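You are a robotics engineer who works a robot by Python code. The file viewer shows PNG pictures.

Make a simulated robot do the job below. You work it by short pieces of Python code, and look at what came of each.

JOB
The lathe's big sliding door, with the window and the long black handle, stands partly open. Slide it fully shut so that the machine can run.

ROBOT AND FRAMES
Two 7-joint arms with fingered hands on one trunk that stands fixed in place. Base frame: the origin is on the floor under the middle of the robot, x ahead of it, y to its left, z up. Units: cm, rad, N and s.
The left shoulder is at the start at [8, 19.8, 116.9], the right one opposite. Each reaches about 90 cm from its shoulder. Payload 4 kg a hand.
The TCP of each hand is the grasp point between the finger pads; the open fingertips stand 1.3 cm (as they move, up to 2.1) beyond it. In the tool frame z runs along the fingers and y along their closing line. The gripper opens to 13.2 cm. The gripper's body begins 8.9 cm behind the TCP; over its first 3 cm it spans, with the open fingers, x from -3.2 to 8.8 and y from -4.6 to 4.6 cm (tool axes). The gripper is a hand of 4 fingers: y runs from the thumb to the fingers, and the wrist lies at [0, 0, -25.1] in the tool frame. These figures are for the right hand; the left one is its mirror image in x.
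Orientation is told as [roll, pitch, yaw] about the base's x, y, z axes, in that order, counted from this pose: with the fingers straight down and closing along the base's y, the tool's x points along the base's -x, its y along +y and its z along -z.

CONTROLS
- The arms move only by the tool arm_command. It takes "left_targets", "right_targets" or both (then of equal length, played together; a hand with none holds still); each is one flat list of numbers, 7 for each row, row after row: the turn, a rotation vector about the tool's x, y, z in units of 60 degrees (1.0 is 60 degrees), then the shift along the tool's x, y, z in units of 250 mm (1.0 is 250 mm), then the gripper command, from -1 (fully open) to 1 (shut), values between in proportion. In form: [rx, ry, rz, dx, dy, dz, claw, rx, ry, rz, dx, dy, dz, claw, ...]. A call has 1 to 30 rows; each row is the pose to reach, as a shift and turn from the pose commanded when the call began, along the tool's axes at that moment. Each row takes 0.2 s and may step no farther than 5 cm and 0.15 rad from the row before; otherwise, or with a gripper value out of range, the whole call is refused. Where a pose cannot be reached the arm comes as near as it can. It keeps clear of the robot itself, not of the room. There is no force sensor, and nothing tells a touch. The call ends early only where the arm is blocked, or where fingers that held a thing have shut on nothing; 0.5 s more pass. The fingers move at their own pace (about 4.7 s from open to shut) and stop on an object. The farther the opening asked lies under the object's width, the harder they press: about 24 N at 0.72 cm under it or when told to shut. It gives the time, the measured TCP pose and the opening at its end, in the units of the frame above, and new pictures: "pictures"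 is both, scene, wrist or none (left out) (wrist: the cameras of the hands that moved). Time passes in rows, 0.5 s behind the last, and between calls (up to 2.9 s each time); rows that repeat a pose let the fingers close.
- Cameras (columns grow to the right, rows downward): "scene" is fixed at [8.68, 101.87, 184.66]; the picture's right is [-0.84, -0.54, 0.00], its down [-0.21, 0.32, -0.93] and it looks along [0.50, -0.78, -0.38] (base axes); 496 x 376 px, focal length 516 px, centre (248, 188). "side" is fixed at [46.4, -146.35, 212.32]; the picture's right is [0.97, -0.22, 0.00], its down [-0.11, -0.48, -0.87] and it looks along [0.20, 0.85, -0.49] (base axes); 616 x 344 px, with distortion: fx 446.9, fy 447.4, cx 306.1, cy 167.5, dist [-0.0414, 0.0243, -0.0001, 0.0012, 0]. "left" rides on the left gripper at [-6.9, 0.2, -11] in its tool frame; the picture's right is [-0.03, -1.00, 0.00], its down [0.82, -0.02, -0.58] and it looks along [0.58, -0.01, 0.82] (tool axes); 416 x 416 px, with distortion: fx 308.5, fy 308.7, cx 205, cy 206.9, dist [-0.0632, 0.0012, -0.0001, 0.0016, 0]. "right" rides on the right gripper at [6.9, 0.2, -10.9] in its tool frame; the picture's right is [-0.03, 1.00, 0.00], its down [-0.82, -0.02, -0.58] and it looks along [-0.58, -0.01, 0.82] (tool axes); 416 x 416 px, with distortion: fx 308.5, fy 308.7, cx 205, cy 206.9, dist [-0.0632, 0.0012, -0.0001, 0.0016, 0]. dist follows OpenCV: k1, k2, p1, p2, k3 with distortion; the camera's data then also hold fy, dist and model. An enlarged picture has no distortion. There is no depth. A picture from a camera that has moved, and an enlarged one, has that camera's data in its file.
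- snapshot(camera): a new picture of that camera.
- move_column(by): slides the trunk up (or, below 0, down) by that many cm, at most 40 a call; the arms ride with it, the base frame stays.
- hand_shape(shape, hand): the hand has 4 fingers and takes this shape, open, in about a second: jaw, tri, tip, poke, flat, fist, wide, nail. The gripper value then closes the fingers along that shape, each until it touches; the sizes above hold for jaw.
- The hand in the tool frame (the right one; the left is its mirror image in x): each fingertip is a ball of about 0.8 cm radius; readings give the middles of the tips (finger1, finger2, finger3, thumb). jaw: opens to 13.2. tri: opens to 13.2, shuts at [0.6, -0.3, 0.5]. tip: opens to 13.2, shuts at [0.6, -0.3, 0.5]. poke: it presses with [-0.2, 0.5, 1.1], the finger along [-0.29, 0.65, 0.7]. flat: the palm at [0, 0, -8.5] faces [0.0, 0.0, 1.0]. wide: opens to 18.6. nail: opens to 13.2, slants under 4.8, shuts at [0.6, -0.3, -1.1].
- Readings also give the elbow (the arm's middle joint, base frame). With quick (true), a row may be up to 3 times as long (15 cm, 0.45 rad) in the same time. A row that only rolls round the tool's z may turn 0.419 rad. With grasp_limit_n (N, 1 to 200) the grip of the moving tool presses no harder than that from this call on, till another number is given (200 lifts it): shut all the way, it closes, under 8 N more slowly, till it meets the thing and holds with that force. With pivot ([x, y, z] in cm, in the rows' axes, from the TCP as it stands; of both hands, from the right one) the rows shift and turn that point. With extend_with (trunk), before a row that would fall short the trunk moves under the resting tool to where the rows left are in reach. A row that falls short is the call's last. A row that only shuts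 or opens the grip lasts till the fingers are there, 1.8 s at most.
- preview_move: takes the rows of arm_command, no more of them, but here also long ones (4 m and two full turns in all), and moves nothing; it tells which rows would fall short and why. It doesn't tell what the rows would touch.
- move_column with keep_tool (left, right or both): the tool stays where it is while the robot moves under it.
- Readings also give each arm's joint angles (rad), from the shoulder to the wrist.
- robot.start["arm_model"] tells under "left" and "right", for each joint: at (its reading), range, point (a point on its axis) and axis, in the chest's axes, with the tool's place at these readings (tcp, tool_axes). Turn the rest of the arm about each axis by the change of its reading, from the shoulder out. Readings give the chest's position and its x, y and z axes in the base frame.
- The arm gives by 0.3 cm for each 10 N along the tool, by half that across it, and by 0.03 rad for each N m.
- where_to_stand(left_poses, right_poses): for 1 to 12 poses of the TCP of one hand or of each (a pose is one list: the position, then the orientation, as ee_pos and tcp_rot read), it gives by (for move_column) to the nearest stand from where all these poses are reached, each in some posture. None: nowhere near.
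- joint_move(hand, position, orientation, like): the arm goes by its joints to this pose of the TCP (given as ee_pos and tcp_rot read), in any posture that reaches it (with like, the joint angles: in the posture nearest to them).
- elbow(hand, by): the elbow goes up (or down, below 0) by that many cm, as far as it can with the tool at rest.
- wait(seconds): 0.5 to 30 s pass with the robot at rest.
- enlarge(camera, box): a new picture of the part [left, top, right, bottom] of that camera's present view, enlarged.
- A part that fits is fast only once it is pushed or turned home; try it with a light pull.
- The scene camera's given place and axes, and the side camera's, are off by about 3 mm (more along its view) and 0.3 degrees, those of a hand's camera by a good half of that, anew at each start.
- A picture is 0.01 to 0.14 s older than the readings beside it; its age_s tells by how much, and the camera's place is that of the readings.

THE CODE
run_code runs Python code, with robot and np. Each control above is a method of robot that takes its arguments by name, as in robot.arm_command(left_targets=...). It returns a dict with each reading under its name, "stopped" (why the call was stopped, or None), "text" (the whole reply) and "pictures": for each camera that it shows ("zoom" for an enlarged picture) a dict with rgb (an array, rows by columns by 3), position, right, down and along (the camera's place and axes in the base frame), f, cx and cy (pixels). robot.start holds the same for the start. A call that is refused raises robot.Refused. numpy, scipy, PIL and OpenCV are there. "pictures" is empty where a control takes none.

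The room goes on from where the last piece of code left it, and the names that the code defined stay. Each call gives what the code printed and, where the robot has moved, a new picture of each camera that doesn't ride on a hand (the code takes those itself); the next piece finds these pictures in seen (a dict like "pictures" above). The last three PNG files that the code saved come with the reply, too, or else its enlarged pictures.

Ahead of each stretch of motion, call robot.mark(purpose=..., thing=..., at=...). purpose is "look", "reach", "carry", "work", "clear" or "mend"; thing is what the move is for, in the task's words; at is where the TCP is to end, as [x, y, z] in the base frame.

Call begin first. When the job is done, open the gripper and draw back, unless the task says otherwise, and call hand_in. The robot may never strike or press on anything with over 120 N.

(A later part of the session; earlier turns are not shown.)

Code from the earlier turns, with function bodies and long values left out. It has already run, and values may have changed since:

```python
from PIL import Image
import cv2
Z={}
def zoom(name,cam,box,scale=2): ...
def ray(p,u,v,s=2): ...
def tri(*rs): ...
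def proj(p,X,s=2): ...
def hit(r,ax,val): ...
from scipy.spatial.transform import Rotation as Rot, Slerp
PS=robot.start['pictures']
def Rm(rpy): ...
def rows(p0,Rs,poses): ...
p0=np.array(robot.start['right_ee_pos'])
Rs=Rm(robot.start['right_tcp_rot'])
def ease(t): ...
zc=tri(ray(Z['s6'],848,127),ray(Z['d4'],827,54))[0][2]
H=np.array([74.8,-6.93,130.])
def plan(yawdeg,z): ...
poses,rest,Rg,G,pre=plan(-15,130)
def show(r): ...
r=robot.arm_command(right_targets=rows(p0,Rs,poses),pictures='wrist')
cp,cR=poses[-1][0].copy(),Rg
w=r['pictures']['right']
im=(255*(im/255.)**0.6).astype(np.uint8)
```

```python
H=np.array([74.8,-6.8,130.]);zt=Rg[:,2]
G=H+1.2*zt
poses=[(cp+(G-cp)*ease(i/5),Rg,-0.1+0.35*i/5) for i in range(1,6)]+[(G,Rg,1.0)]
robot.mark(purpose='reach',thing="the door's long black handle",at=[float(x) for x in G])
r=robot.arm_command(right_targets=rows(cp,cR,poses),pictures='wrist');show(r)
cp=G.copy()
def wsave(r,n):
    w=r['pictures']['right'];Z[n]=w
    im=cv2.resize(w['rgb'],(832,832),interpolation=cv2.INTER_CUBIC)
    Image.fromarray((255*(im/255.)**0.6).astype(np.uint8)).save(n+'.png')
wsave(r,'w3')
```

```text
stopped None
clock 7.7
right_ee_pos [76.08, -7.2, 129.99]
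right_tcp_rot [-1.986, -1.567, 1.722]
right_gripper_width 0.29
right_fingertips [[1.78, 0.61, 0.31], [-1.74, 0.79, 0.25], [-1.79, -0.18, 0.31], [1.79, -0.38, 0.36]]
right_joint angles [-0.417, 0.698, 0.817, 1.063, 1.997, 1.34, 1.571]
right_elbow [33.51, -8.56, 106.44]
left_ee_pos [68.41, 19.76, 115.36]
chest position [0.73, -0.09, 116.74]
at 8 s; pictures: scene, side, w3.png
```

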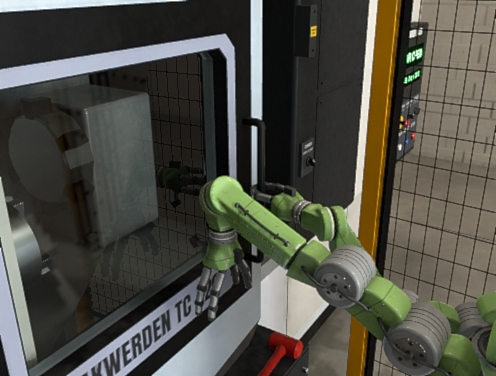

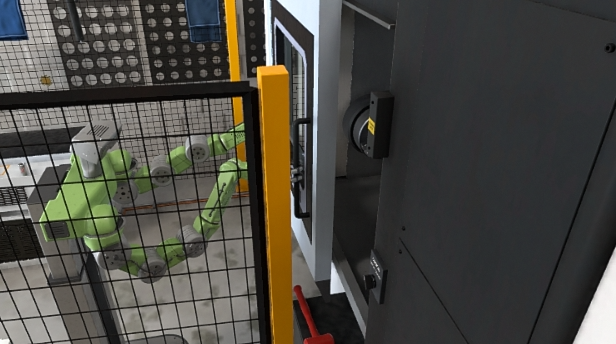

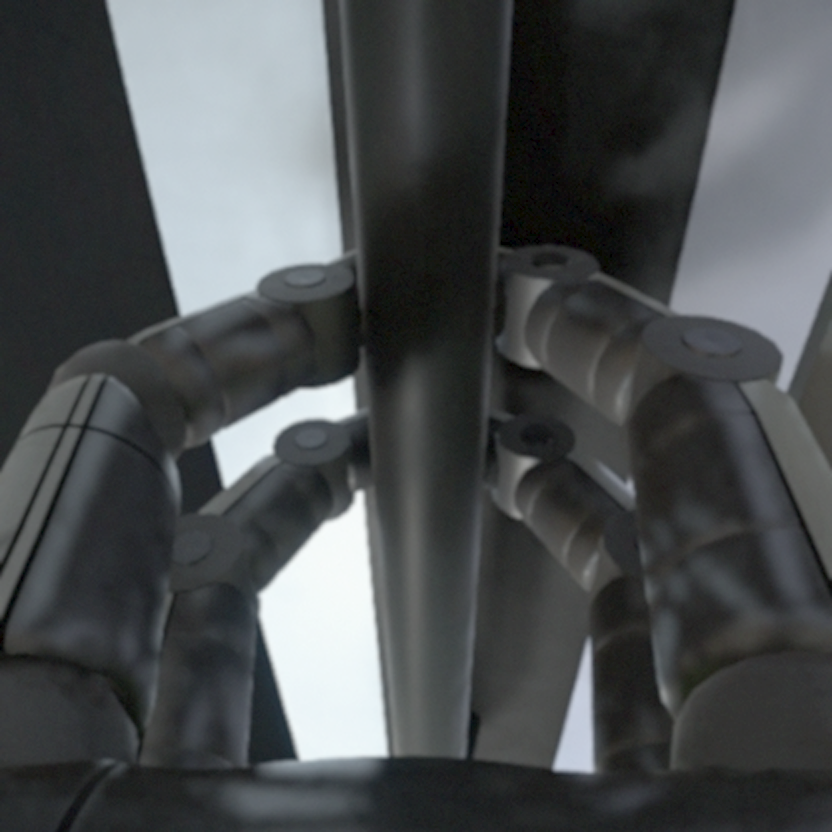

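```python
v=np.array([.25,.5,.75]+[1]*24+[.8,.55,.3]);d=np.cumsum(v)/v.sum()*31
poses=[(G+[0,-x,0],Rg,1.0) for x in d]
robot.mark(purpose='work',thing="the lathe's sliding door",at=[float(x) for x in G+[0,-35,0]])
r=robot.arm_command(right_targets=rows(cp,cR,poses),pictures='wrist');show(r)
print(r['text'][:400])
if r['stopped'] is None: cp=poses[-1][0].copy()
print(cp)
wsave(r,'w4')
zoom('d5','side',[270,80,450,200])
zoom('s7','scene',[250,0,450,200])
```

```text
stopped None
clock 14.4
right_ee_pos [76.26, -37.43, 129.76]
right_tcp_rot [0.12, -1.568, -0.384]
right_gripper_width 0.78
right_fingertips [[1.78, 1.09, 0.38], [-1.85, 1.14, 0.42], [-1.87, -0.08, -0.02], [1.85, -0.28, 0.12]]
right_joint angles [0.258, 0.613, 0.894, 1.124, 2.793, 1.243, 1.232]
right_elbow [33.75, -26.56, 105.38]
left_ee_pos [68.48, 19.91, 115.5]
chest position [0.62, 0.3, 116.53]
clock: 14.4
left_ee_pos: [68.48, 19.91, 115.5]
left_tcp_rot: [-0.002, 0.004, 0.001]
left_gripper_width: 13.21
left_shape: jaw
left_fingertips: [[-1.74, 7.41, 0.54], [1.81, 7.48, 0.5], [1.84, -7.46, 0.49], [-1.77, -7.33, 0.57]]
left_joint angles: [0.0, 1.943, -0.096, 0.183, 1.955, 2.744, -2.756]
left_elbow: [38.83, 19.94, 130.97]
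right_ee_pos: [76.26, -37.43, 129.76]
right_tcp_rot: [0.12, -1.568, -
[ 75.95911099 -38.11058285 130.        ]
d5 {'position': array([  46.4 , -146.35,  212.32]), 'right': array([ 0.9745, -0.2246,  0.    ]), 'down': array([-0.1101, -0.4779, -0.8715]), 'along': array([ 0.1957,  0.8492, -0.4904]), 'f': 1286.5, 'cx': 152.1, 'cy': 252.6, 'age_s': 0.045} (346, 616, 3)
s7 {'position': array([  8.68, 101.87, 184.66]), 'right': array([-0.8412, -0.5407,  0.    ]), 'down': array([-0.2051,  0.319 , -0.9253]), 'along': array([ 0.5003, -0.7784, -0.3792]), 'f': 971.1, 'cx': 56.2, 'cy': 353.4, 'age_s': 0.035} (376, 496, 3)
at 15 s; pictures: scene, side, w4.png, d5.png, s7.png
```

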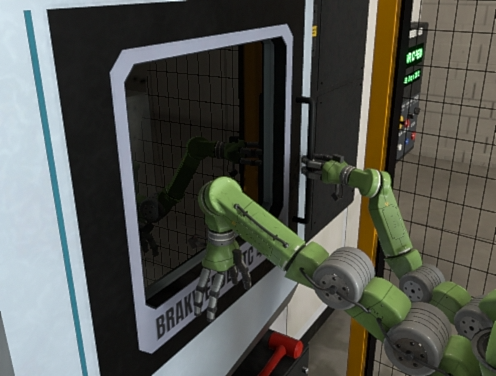

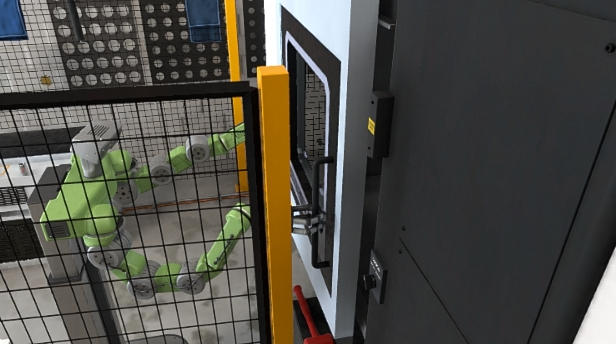

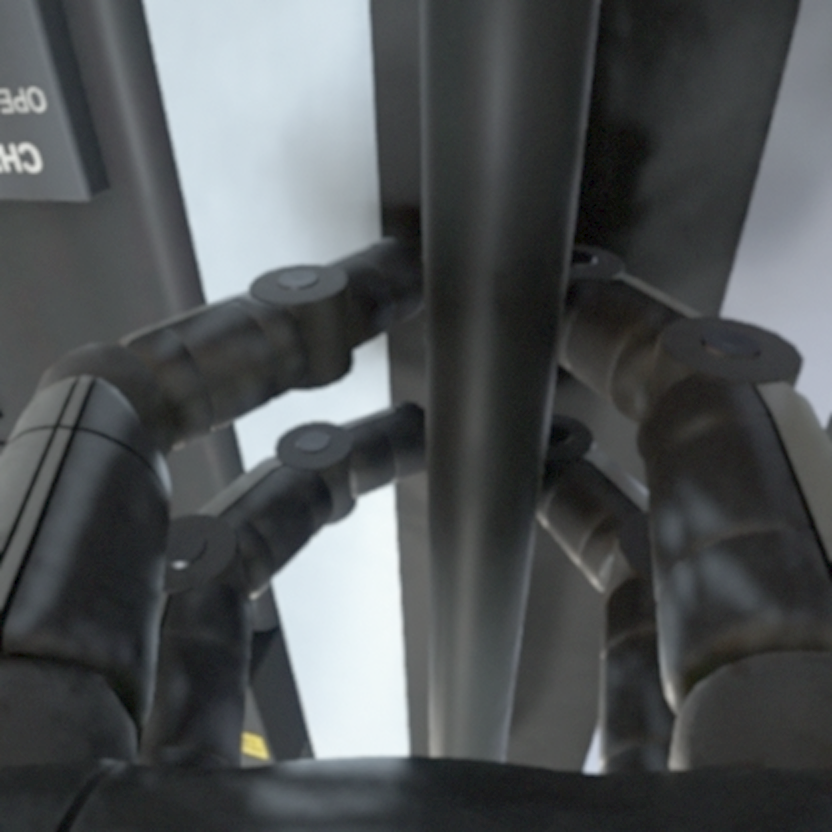

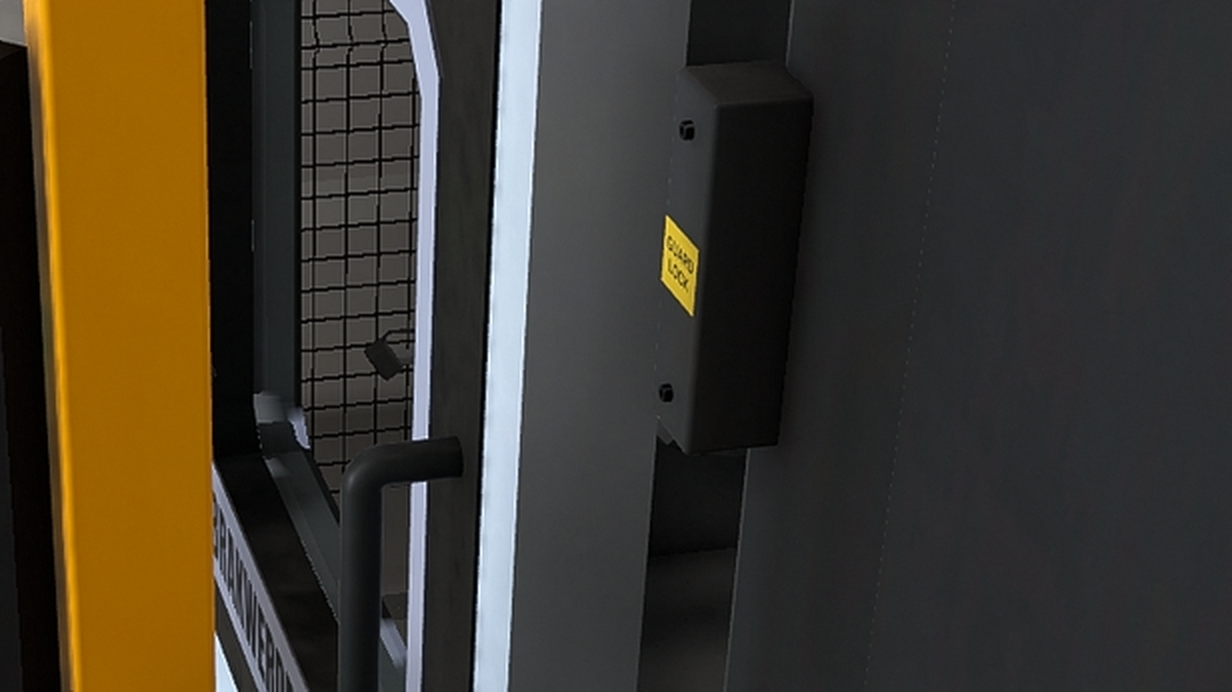

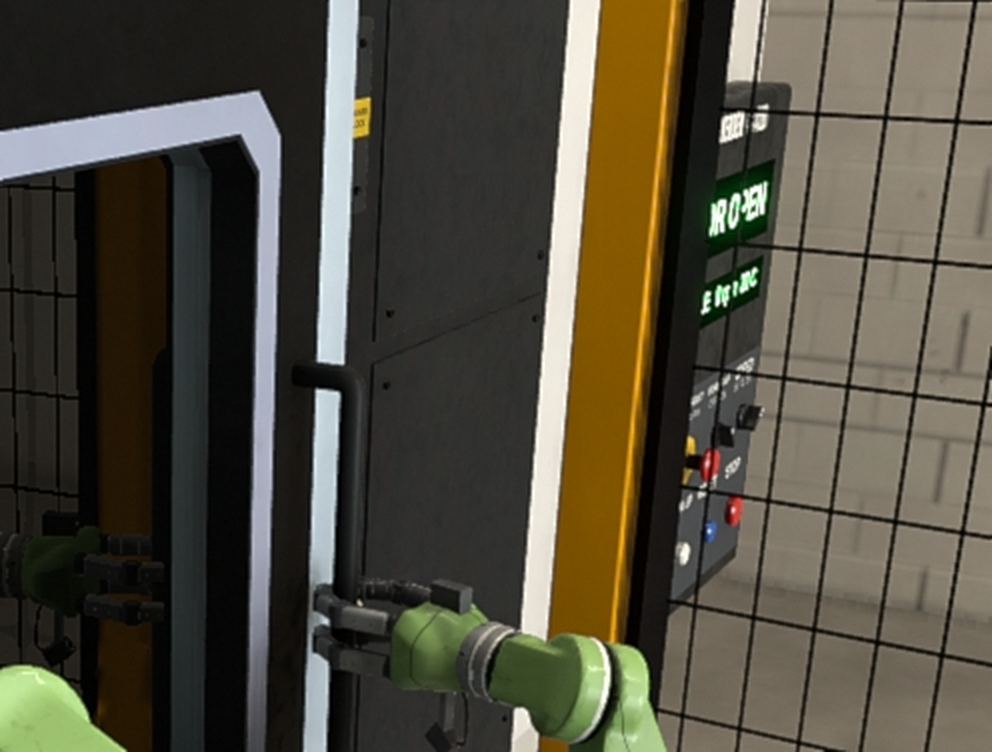

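```python
print('top root',tri(ray(Z['s7'],298,375),ray(Z['d5'],460,456)))
print('win corner',tri(ray(Z['s7'],280,133),ray(Z['d5'],439,77)),'was -2.5')
print('side only', hit(ray(Z['d5'],439,77),2,169.01), hit(ray(Z['d5'],460,456),2,150.32))
print('door edge', hit(ray(Z['d5'],525,340),0,79.9), hit(ray(Z['s7'],350,240),0,79.9), hit(ray(Z['w4'],185,220),0,79.9))
print('door edge tri',tri(ray(Z['d5'],525,340),ray(Z['s7'],350,240)))
print('jamb edge',hit(ray(Z['d5'],738,560),0,87.5),hit(ray(Z['d5'],738,560),0,88),hit(ray(Z['w4'],145,140),0,88),'plate',hit(ray(Z['w4'],88,200),0,86.6))
for dy in (0,5):
    poses=[(cp+[0,-k,0],Rm([0,-np.pi/2,np.radians(-15-dy*k/8)]),1) for k in range(1,9)]
    print(robot.preview_move(right_targets=rows(cp,cR,poses))['text'])
```

```text
top root (array([ 79.8 , -36.03, 150.34]), [0.18, 0.18])
win corner (array([ 79.58, -31.64, 169.24]), [0.1, 0.1]) was -2.5
side only [ 79.64 -31.29 169.01] [ 80.   -35.74 150.32]
door edge [ 79.9  -45.61 161.49] [ 79.9  -44.91 159.71] [ 79.9  -44.76 127.83]
door edge tri (array([ 80.01, -44.23, 160.28]), [0.62, 0.62])
jamb edge [ 87.5  -54.23 153.82] [ 88.   -53.1  153.11] [ 88.   -51.67 127.45] plate [ 86.6  -54.08 129.52]
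right hand would fall short: row 7, 8 (row 7: joint 3, 5 at its end (1 is at the shoulder); short by 1.3 cm and 0.017 rad; another posture of the arm reaches the last pose; with extend_with the robot looks for a place from which the rows are in reach)
right fingertips at the last pose, as now bent (base frame): [[76.2, -45.2, 128.3], [76.1, -45.2, 131.9], [75.5, -45.9, 131.9], [75.6, -45.9, 128.2]]
every row is in reach
right fingertips at the last pose, as now bent (base frame): [[76.3, -45.2, 128.3], [76.2, -45.2, 131.9], [75.5, -45.9, 131.9], [75.6, -46.0, 128.2]]
at 15 s; pictures: scene, side
```

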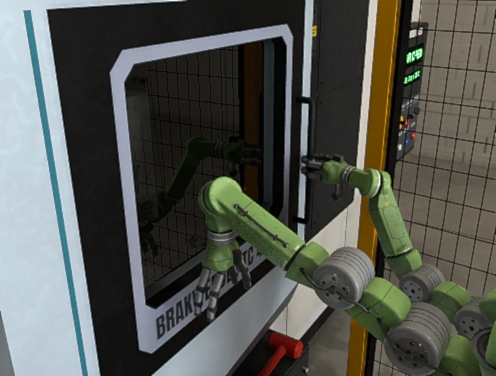

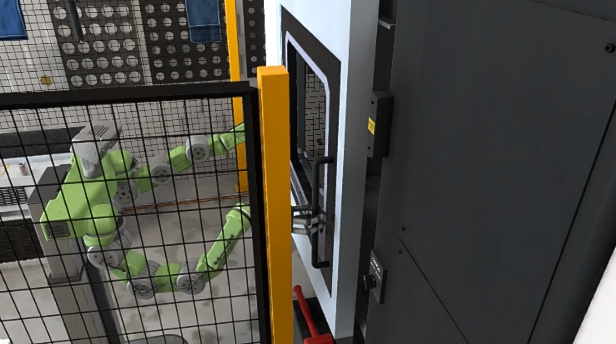

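```python
o=np.array([1.46,-1.33,0]);poses=[]
v=np.array([.5,.8,1,1,1,.9,.75,.6,.45,.3]);S=np.cumsum(v)/v.sum()
for s in S:
    a=np.radians(-7*s)
    poses.append((cp+[0,-5.8*s,0]+Rot.from_euler('z',a).apply(o)-o,Rm([0,-np.pi/2,np.radians(-15)+a]),1.0))
robot.mark(purpose='work',thing="the lathe's sliding door",at=[float(x) for x in poses[-1][0]])
r=robot.arm_command(right_targets=rows(cp,cR,poses),pictures='wrist');show(r)
if r['stopped'] is None: cp,cR=poses[-1][0].copy(),poses[-1][1]
print(cp,np.array(r['right_ee_pos'])-cp)
wsave(r,'w5')
zoom('d6','side',[270,80,450,200])
zoom('s8','scene',[250,0,450,200])
```

```text
stopped None
clock 17.1
right_ee_pos [75.95, -43.52, 129.82]
right_tcp_rot [-0.042, -1.563, -0.34]
right_gripper_width 0.91
right_fingertips [[1.75, 1.34, 0.52], [-1.84, 1.34, 0.47], [-1.8, -0.27, 0.13], [1.87, -0.52, 0.18]]
right_joint angles [0.321, 0.667, 0.852, 1.077, 2.738, 1.208, 1.278]
right_elbow [33.92, -28.47, 106.11]
left_ee_pos [68.43, 19.84, 115.57]
chest position [0.68, 0.19, 116.45]
[ 75.78614215 -44.07859848 130.        ] [ 0.16385785  0.55859848 -0.18      ]
d6 {'position': array([  46.4 , -146.35,  212.32]), 'right': array([ 0.9745, -0.2246,  0.    ]), 'down': array([-0.1101, -0.4779, -0.8715]), 'along': array([ 0.1957,  0.8492, -0.4904]), 'f': 1286.5, 'cx': 152.1, 'cy': 252.6, 'age_s': 0.027} (346, 616, 3)
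s8 {'position': array([  8.68, 101.87, 184.66]), 'right': array([-0.8412, -0.5407,  0.    ]), 'down': array([-0.2051,  0.319 , -0.9253]), 'along': array([ 0.5003, -0.7784, -0.3792]), 'f': 971.1, 'cx': 56.2, 'cy': 353.4, 'age_s': 0.022} (376, 496, 3)
at 18 s; pictures: scene, side, w5.png, d6.png, s8.png
```

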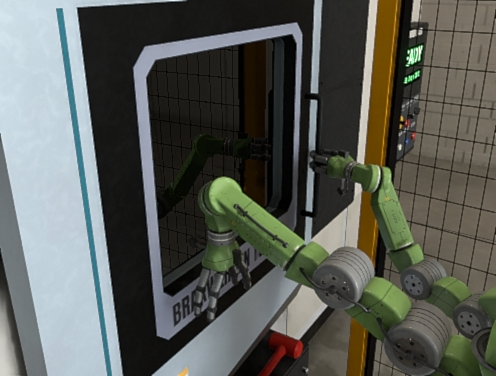

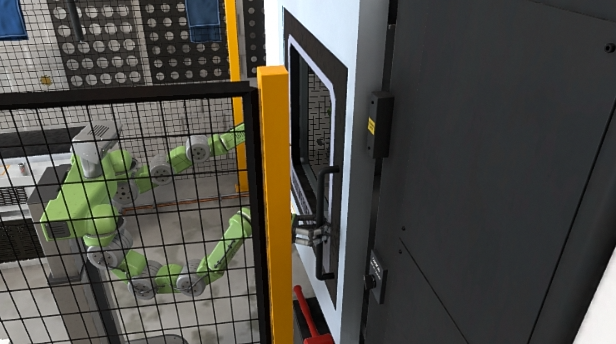

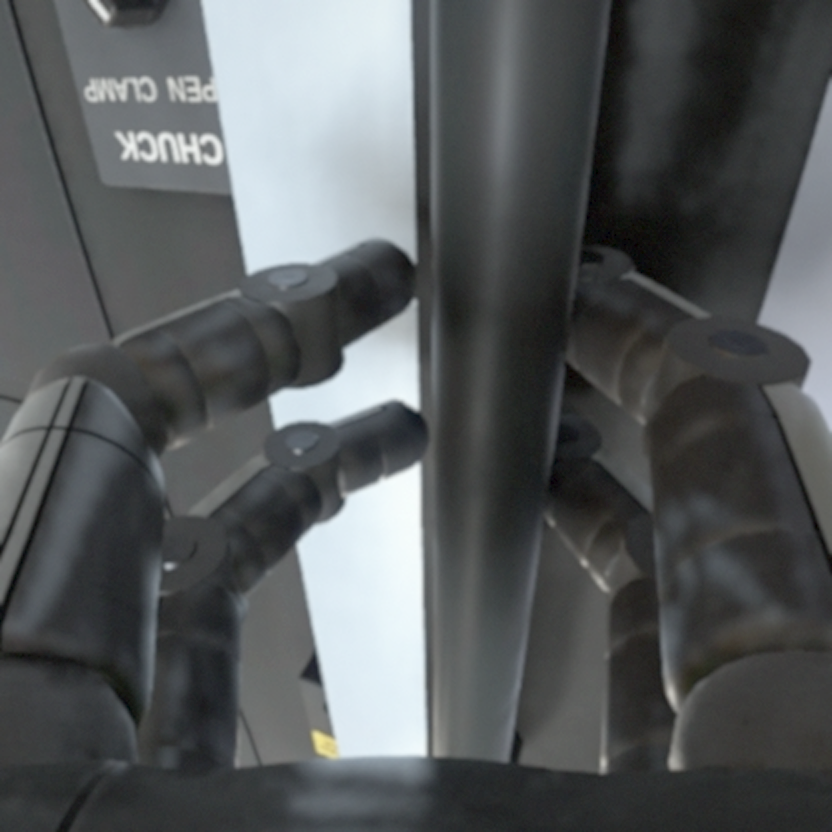

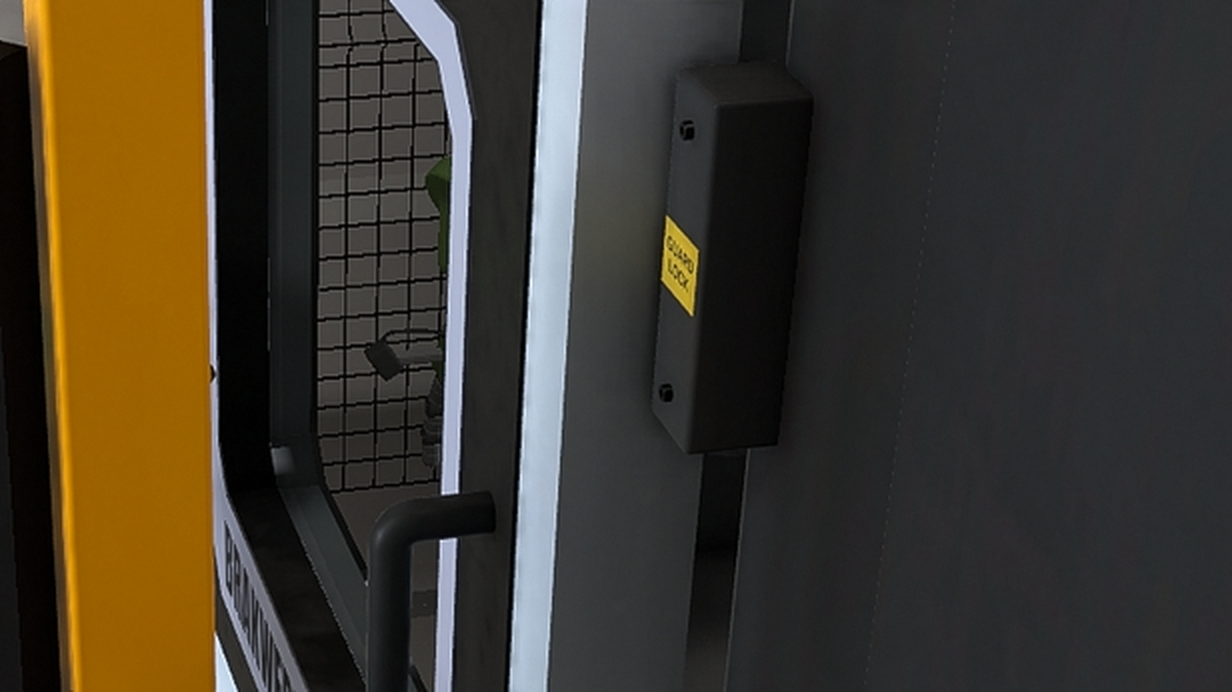

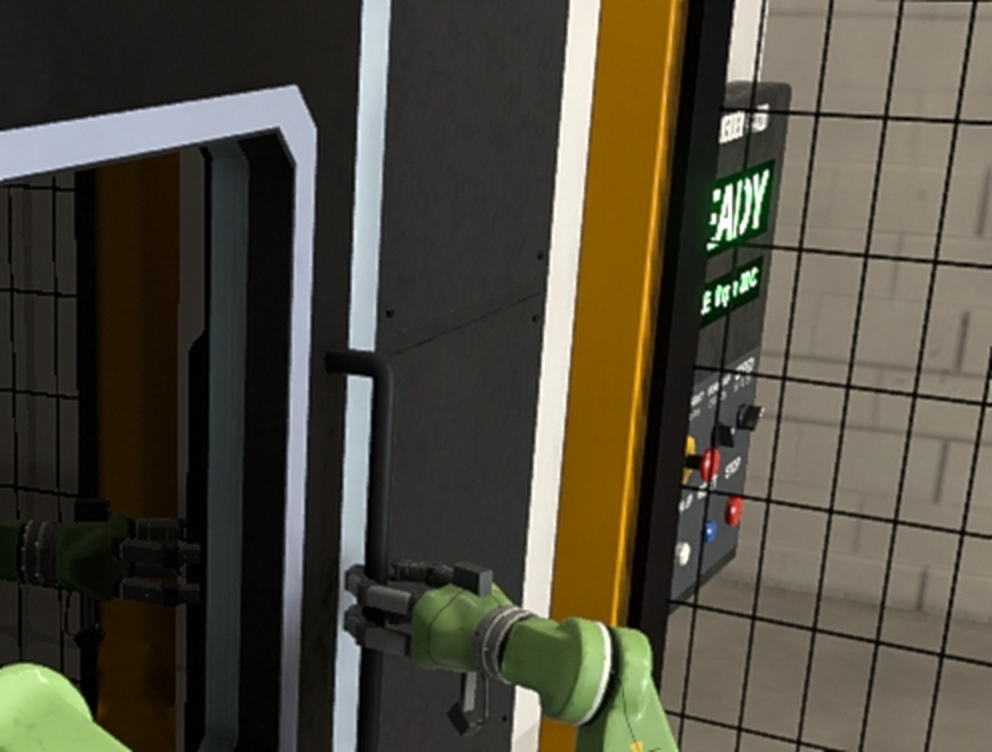

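```python
print('top root',tri(ray(Z['s8'],331,362),ray(Z['d6'],493,511)))
print('win corner',tri(ray(Z['s8'],317,126),ray(Z['d6'],471,119)))
def grab(cam,box): return robot.enlarge(camera=cam,box=box)['pictures']['zoom']
BOX=[40,0,140,76]
def stripe(p):
    a=p['rgb'].astype(float);out=[]
    for v in range(100,360,20):
        row=a[v-2:v+3].mean(0);w=np.clip(row[:,2]-row[:,0]-50,0,None)
        u=(w*np.arange(len(w))).sum()/w.sum()
        o_,d_=ray(p,u,v,1);out.append((o_+d_*(79.9-o_[0])/d_[0])[1])
    return round(float(np.mean(out)),3),round(float(np.std(out)),3)
print('stripe before',stripe(grab('scene',BOX)))
poses=[(cp+[0,-x,0],cR,1.0) for x in (0.25,0.5,0.7)]
robot.mark(purpose='work',thing="the lathe's sliding door",at=[float(x) for x in poses[-1][0]])
r=robot.arm_command(right_targets=rows(cp,cR,poses),pictures='wrist');show(r)
if r['stopped'] is None: cp,cR=poses[-1][0].copy(),poses[-1][1]
print(cp,np.array(r['right_ee_pos'])-cp)
print('stripe after',stripe(grab('scene',BOX)))
wsave(r,'w6')
zoom('d7','side',[270,80,450,200])
```

```text
top root (array([ 79.79, -41.86, 150.34]), [0.19, 0.19])
win corner (array([ 79.49, -37.51, 169.26]), [0.1, 0.1])
stripe before (45.743, 0.019)
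stopped None
clock 21.4
right_ee_pos [75.87, -43.77, 129.91]
right_tcp_rot [-0.143, -1.563, -0.234]
right_gripper_width 0.86
right_fingertips [[1.78, 1.6, 0.69], [-1.79, 1.53, 0.62], [-1.88, -0.41, 0.26], [1.98, -0.64, 0.35]]
right_joint angles [0.333, 0.67, 0.848, 1.075, 2.758, 1.204, 1.272]
right_elbow [33.9, -28.78, 105.96]
left_ee_pos [68.39, 20.02, 115.35]
chest position [0.55, 0.5, 116.55]
[ 75.78614215 -44.77859848 130.        ] [ 0.08385785  1.00859848 -0.09      ]
stripe after (45.743, 0.019)
d7 {'position': array([  46.4 , -146.35,  212.32]), 'right': array([ 0.9745, -0.2246,  0.    ]), 'down': array([-0.1101, -0.4779, -0.8715]), 'along': array([ 0.1957,  0.8492, -0.4904]), 'f': 1286.5, 'cx': 152.1, 'cy': 252.6, 'age_s': 0.017} (346, 616, 3)
at 22 s; pictures: scene, side, w6.png, d7.png
```

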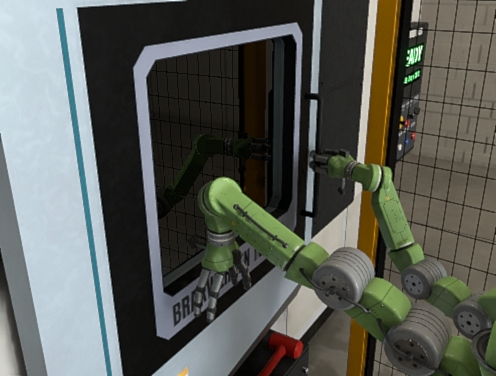

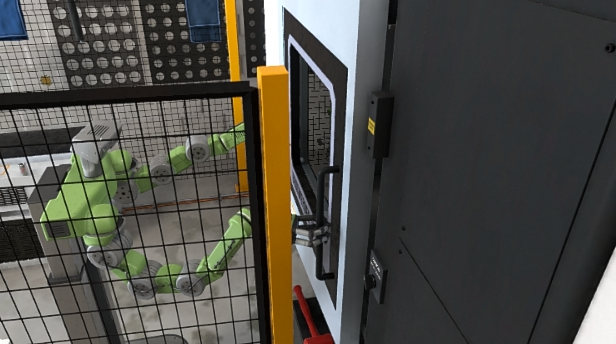

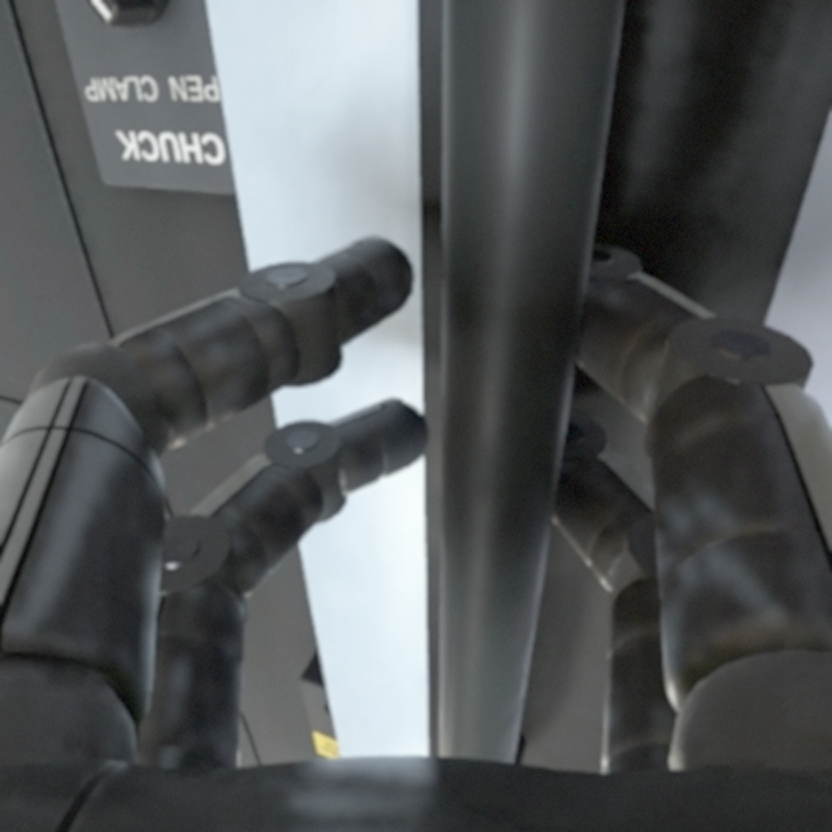

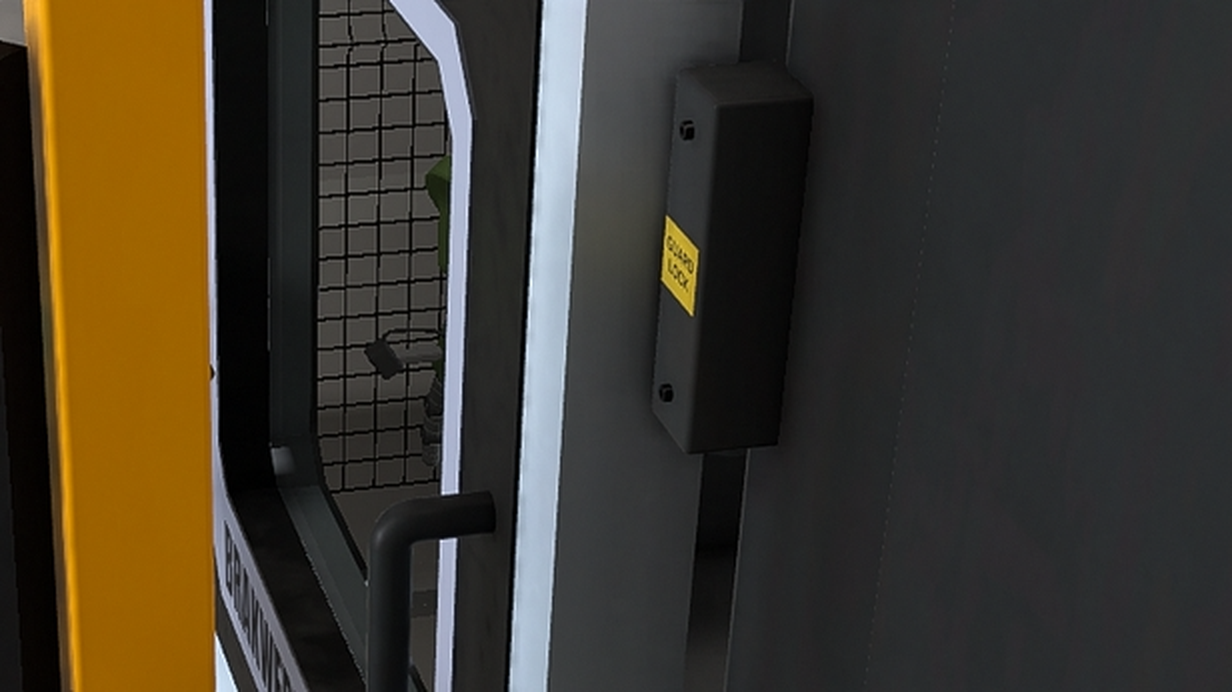

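```python
zt=cR[:,2];Hc=np.array([74.8,-41.95,130.])
A=Hc+0.7*zt+[0,-0.3,0];B=A-13*zt
poses=[(cp+(A-cp)*s,cR,0.05) for s in (0.2,0.38,0.52,0.63,0.72,0.8,0.87,0.94,1.0)]+[(A+(B-A)*(3*t*t-2*t**3),cR,0.05) for t in np.arange(1,11)/10]
pv=robot.preview_move(right_targets=rows(cp,cR,poses));print(pv['text'])
if 'every row is in reach' in pv['text']:
    robot.mark(purpose='clear',thing="the door's long black handle",at=[float(x) for x in B])
    r=robot.arm_command(right_targets=rows(cp,cR,poses),pictures='wrist');show(r)
    if r['stopped'] is None: cp=B.copy()
    print('stripe after',stripe(grab('scene',BOX)))
    wsave(r,'w7')
    zoom('s9','scene',[250,0,450,200])
    zoom('d8','side',[250,220,450,344])
```

```text
every row is in reach
right fingertips at the last pose, as now bent (base frame): [[64.3, -36.3, 128.3], [64.1, -36.2, 131.9], [63.0, -38.1, 131.9], [63.0, -38.2, 128.3]]
stopped None
clock 29.2
right_ee_pos [63.06, -37.68, 129.99]
right_tcp_rot [0.383, -1.565, -0.769]
right_gripper_width 6.38
right_fingertips [[1.77, 4.08, 0.54], [-1.84, 3.99, 0.49], [-1.84, -3.95, 0.54], [1.77, -3.93, 0.51]]
right_joint angles [0.26, 0.272, 1.155, 1.473, 2.541, 1.587, 1.133]
right_elbow [28.98, -25.12, 101.53]
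left_ee_pos [68.2, 19.74, 115.56]
chest position [0.39, 0.11, 116.56]
stripe after (45.743, 0.019)
s9 {'position': array([  8.68, 101.87, 184.66]), 'right': array([-0.8412, -0.5407,  0.    ]), 'down': array([-0.2051,  0.319 , -0.9253]), 'along': array([ 0.5003, -0.7784, -0.3792]), 'f': 971.1, 'cx': 56.2, 'cy': 353.4, 'age_s': 0.037} (376, 496, 3)
d8 {'position': array([  46.4 , -146.35,  212.32]), 'right': array([ 0.9745, -0.2246,  0.    ]), 'down': array([-0.1101, -0.4779, -0.8715]), 'along': array([ 0.1957,  0.8492, -0.4904]), 'f': 1235.8, 'cx': 185.7, 'cy': -145.3, 'age_s': 0.014} (346, 616, 3)
at 29 s; pictures: scene, side, w7.png, s9.png, d8.png
```

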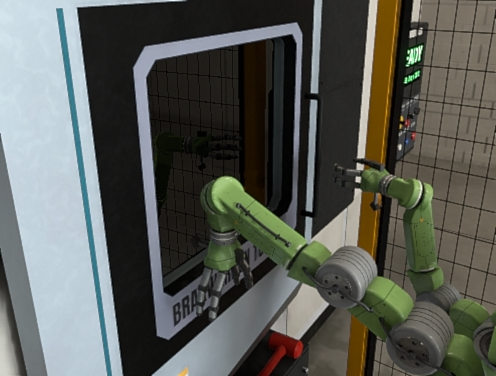

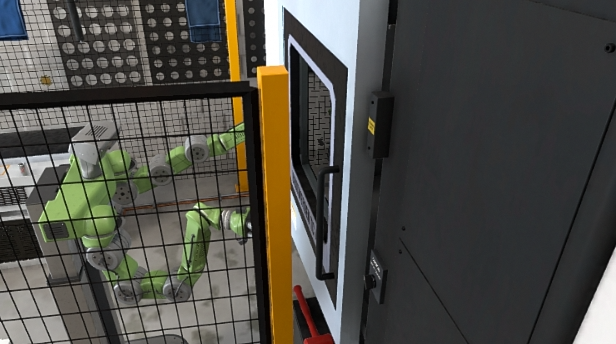

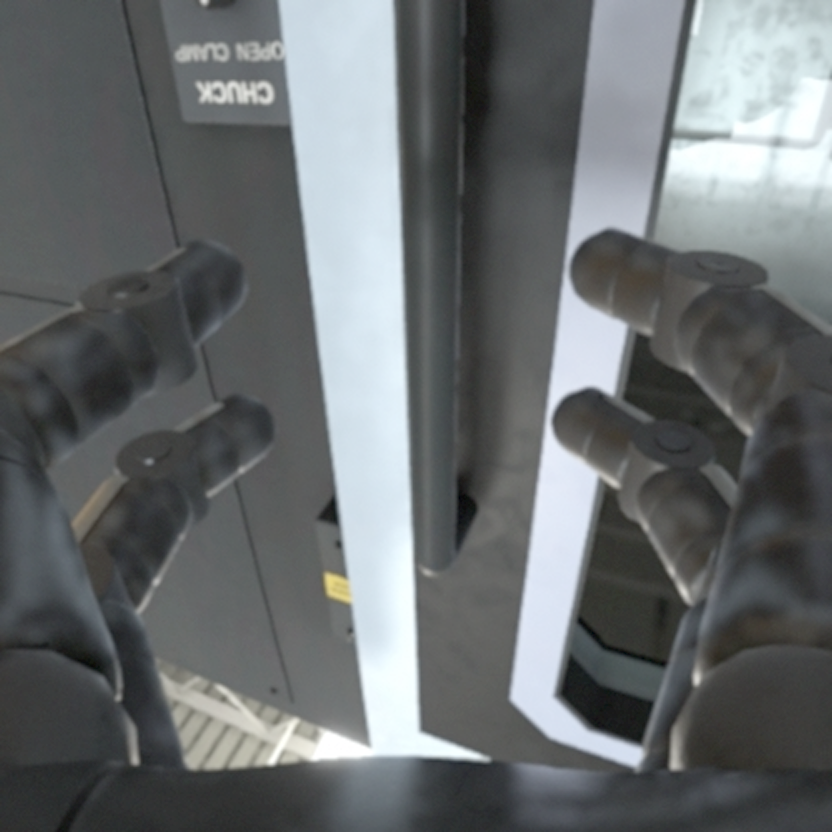

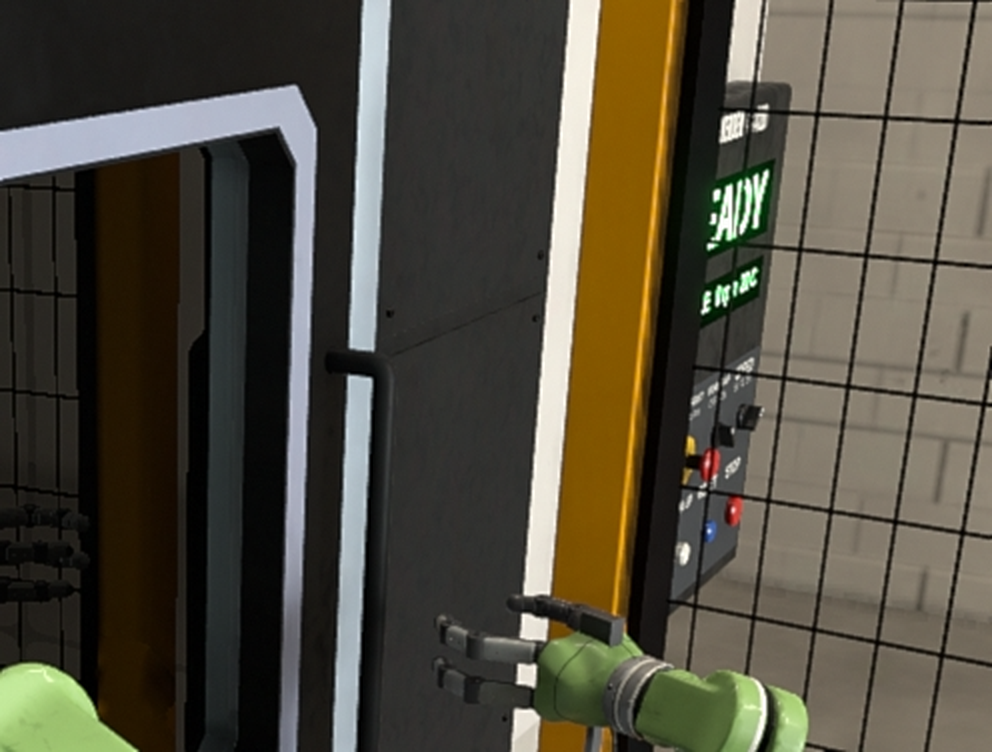

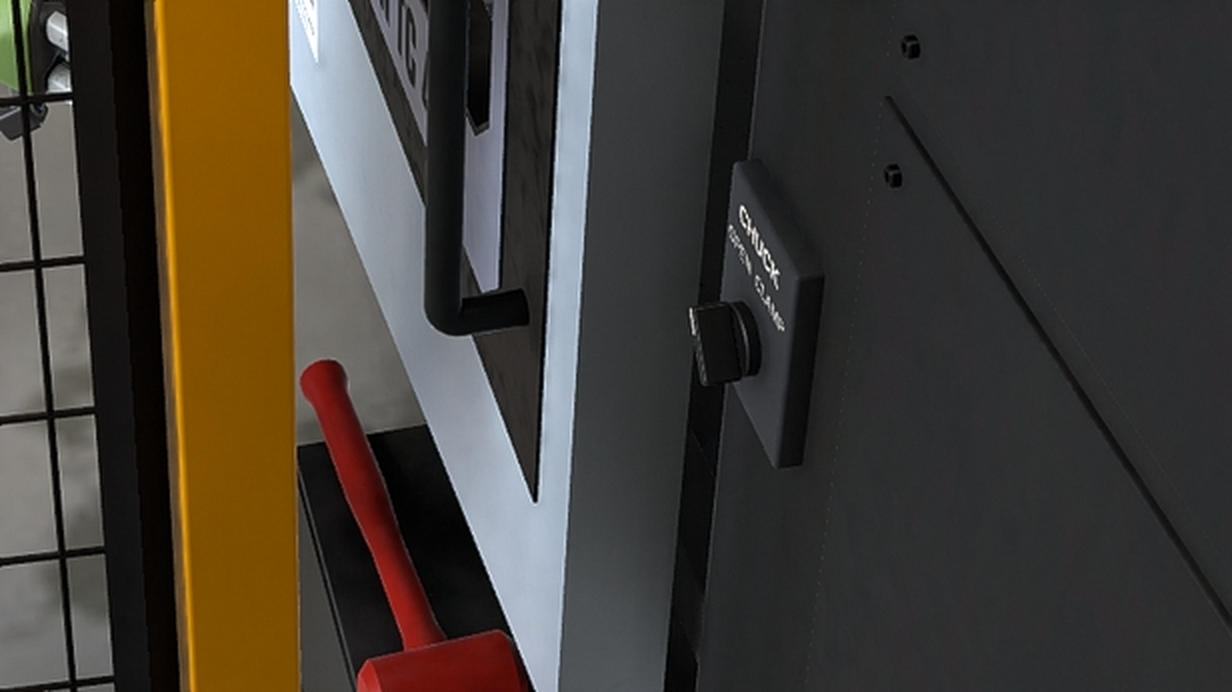

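Request:
hand_in()

```text
Handed in.
```

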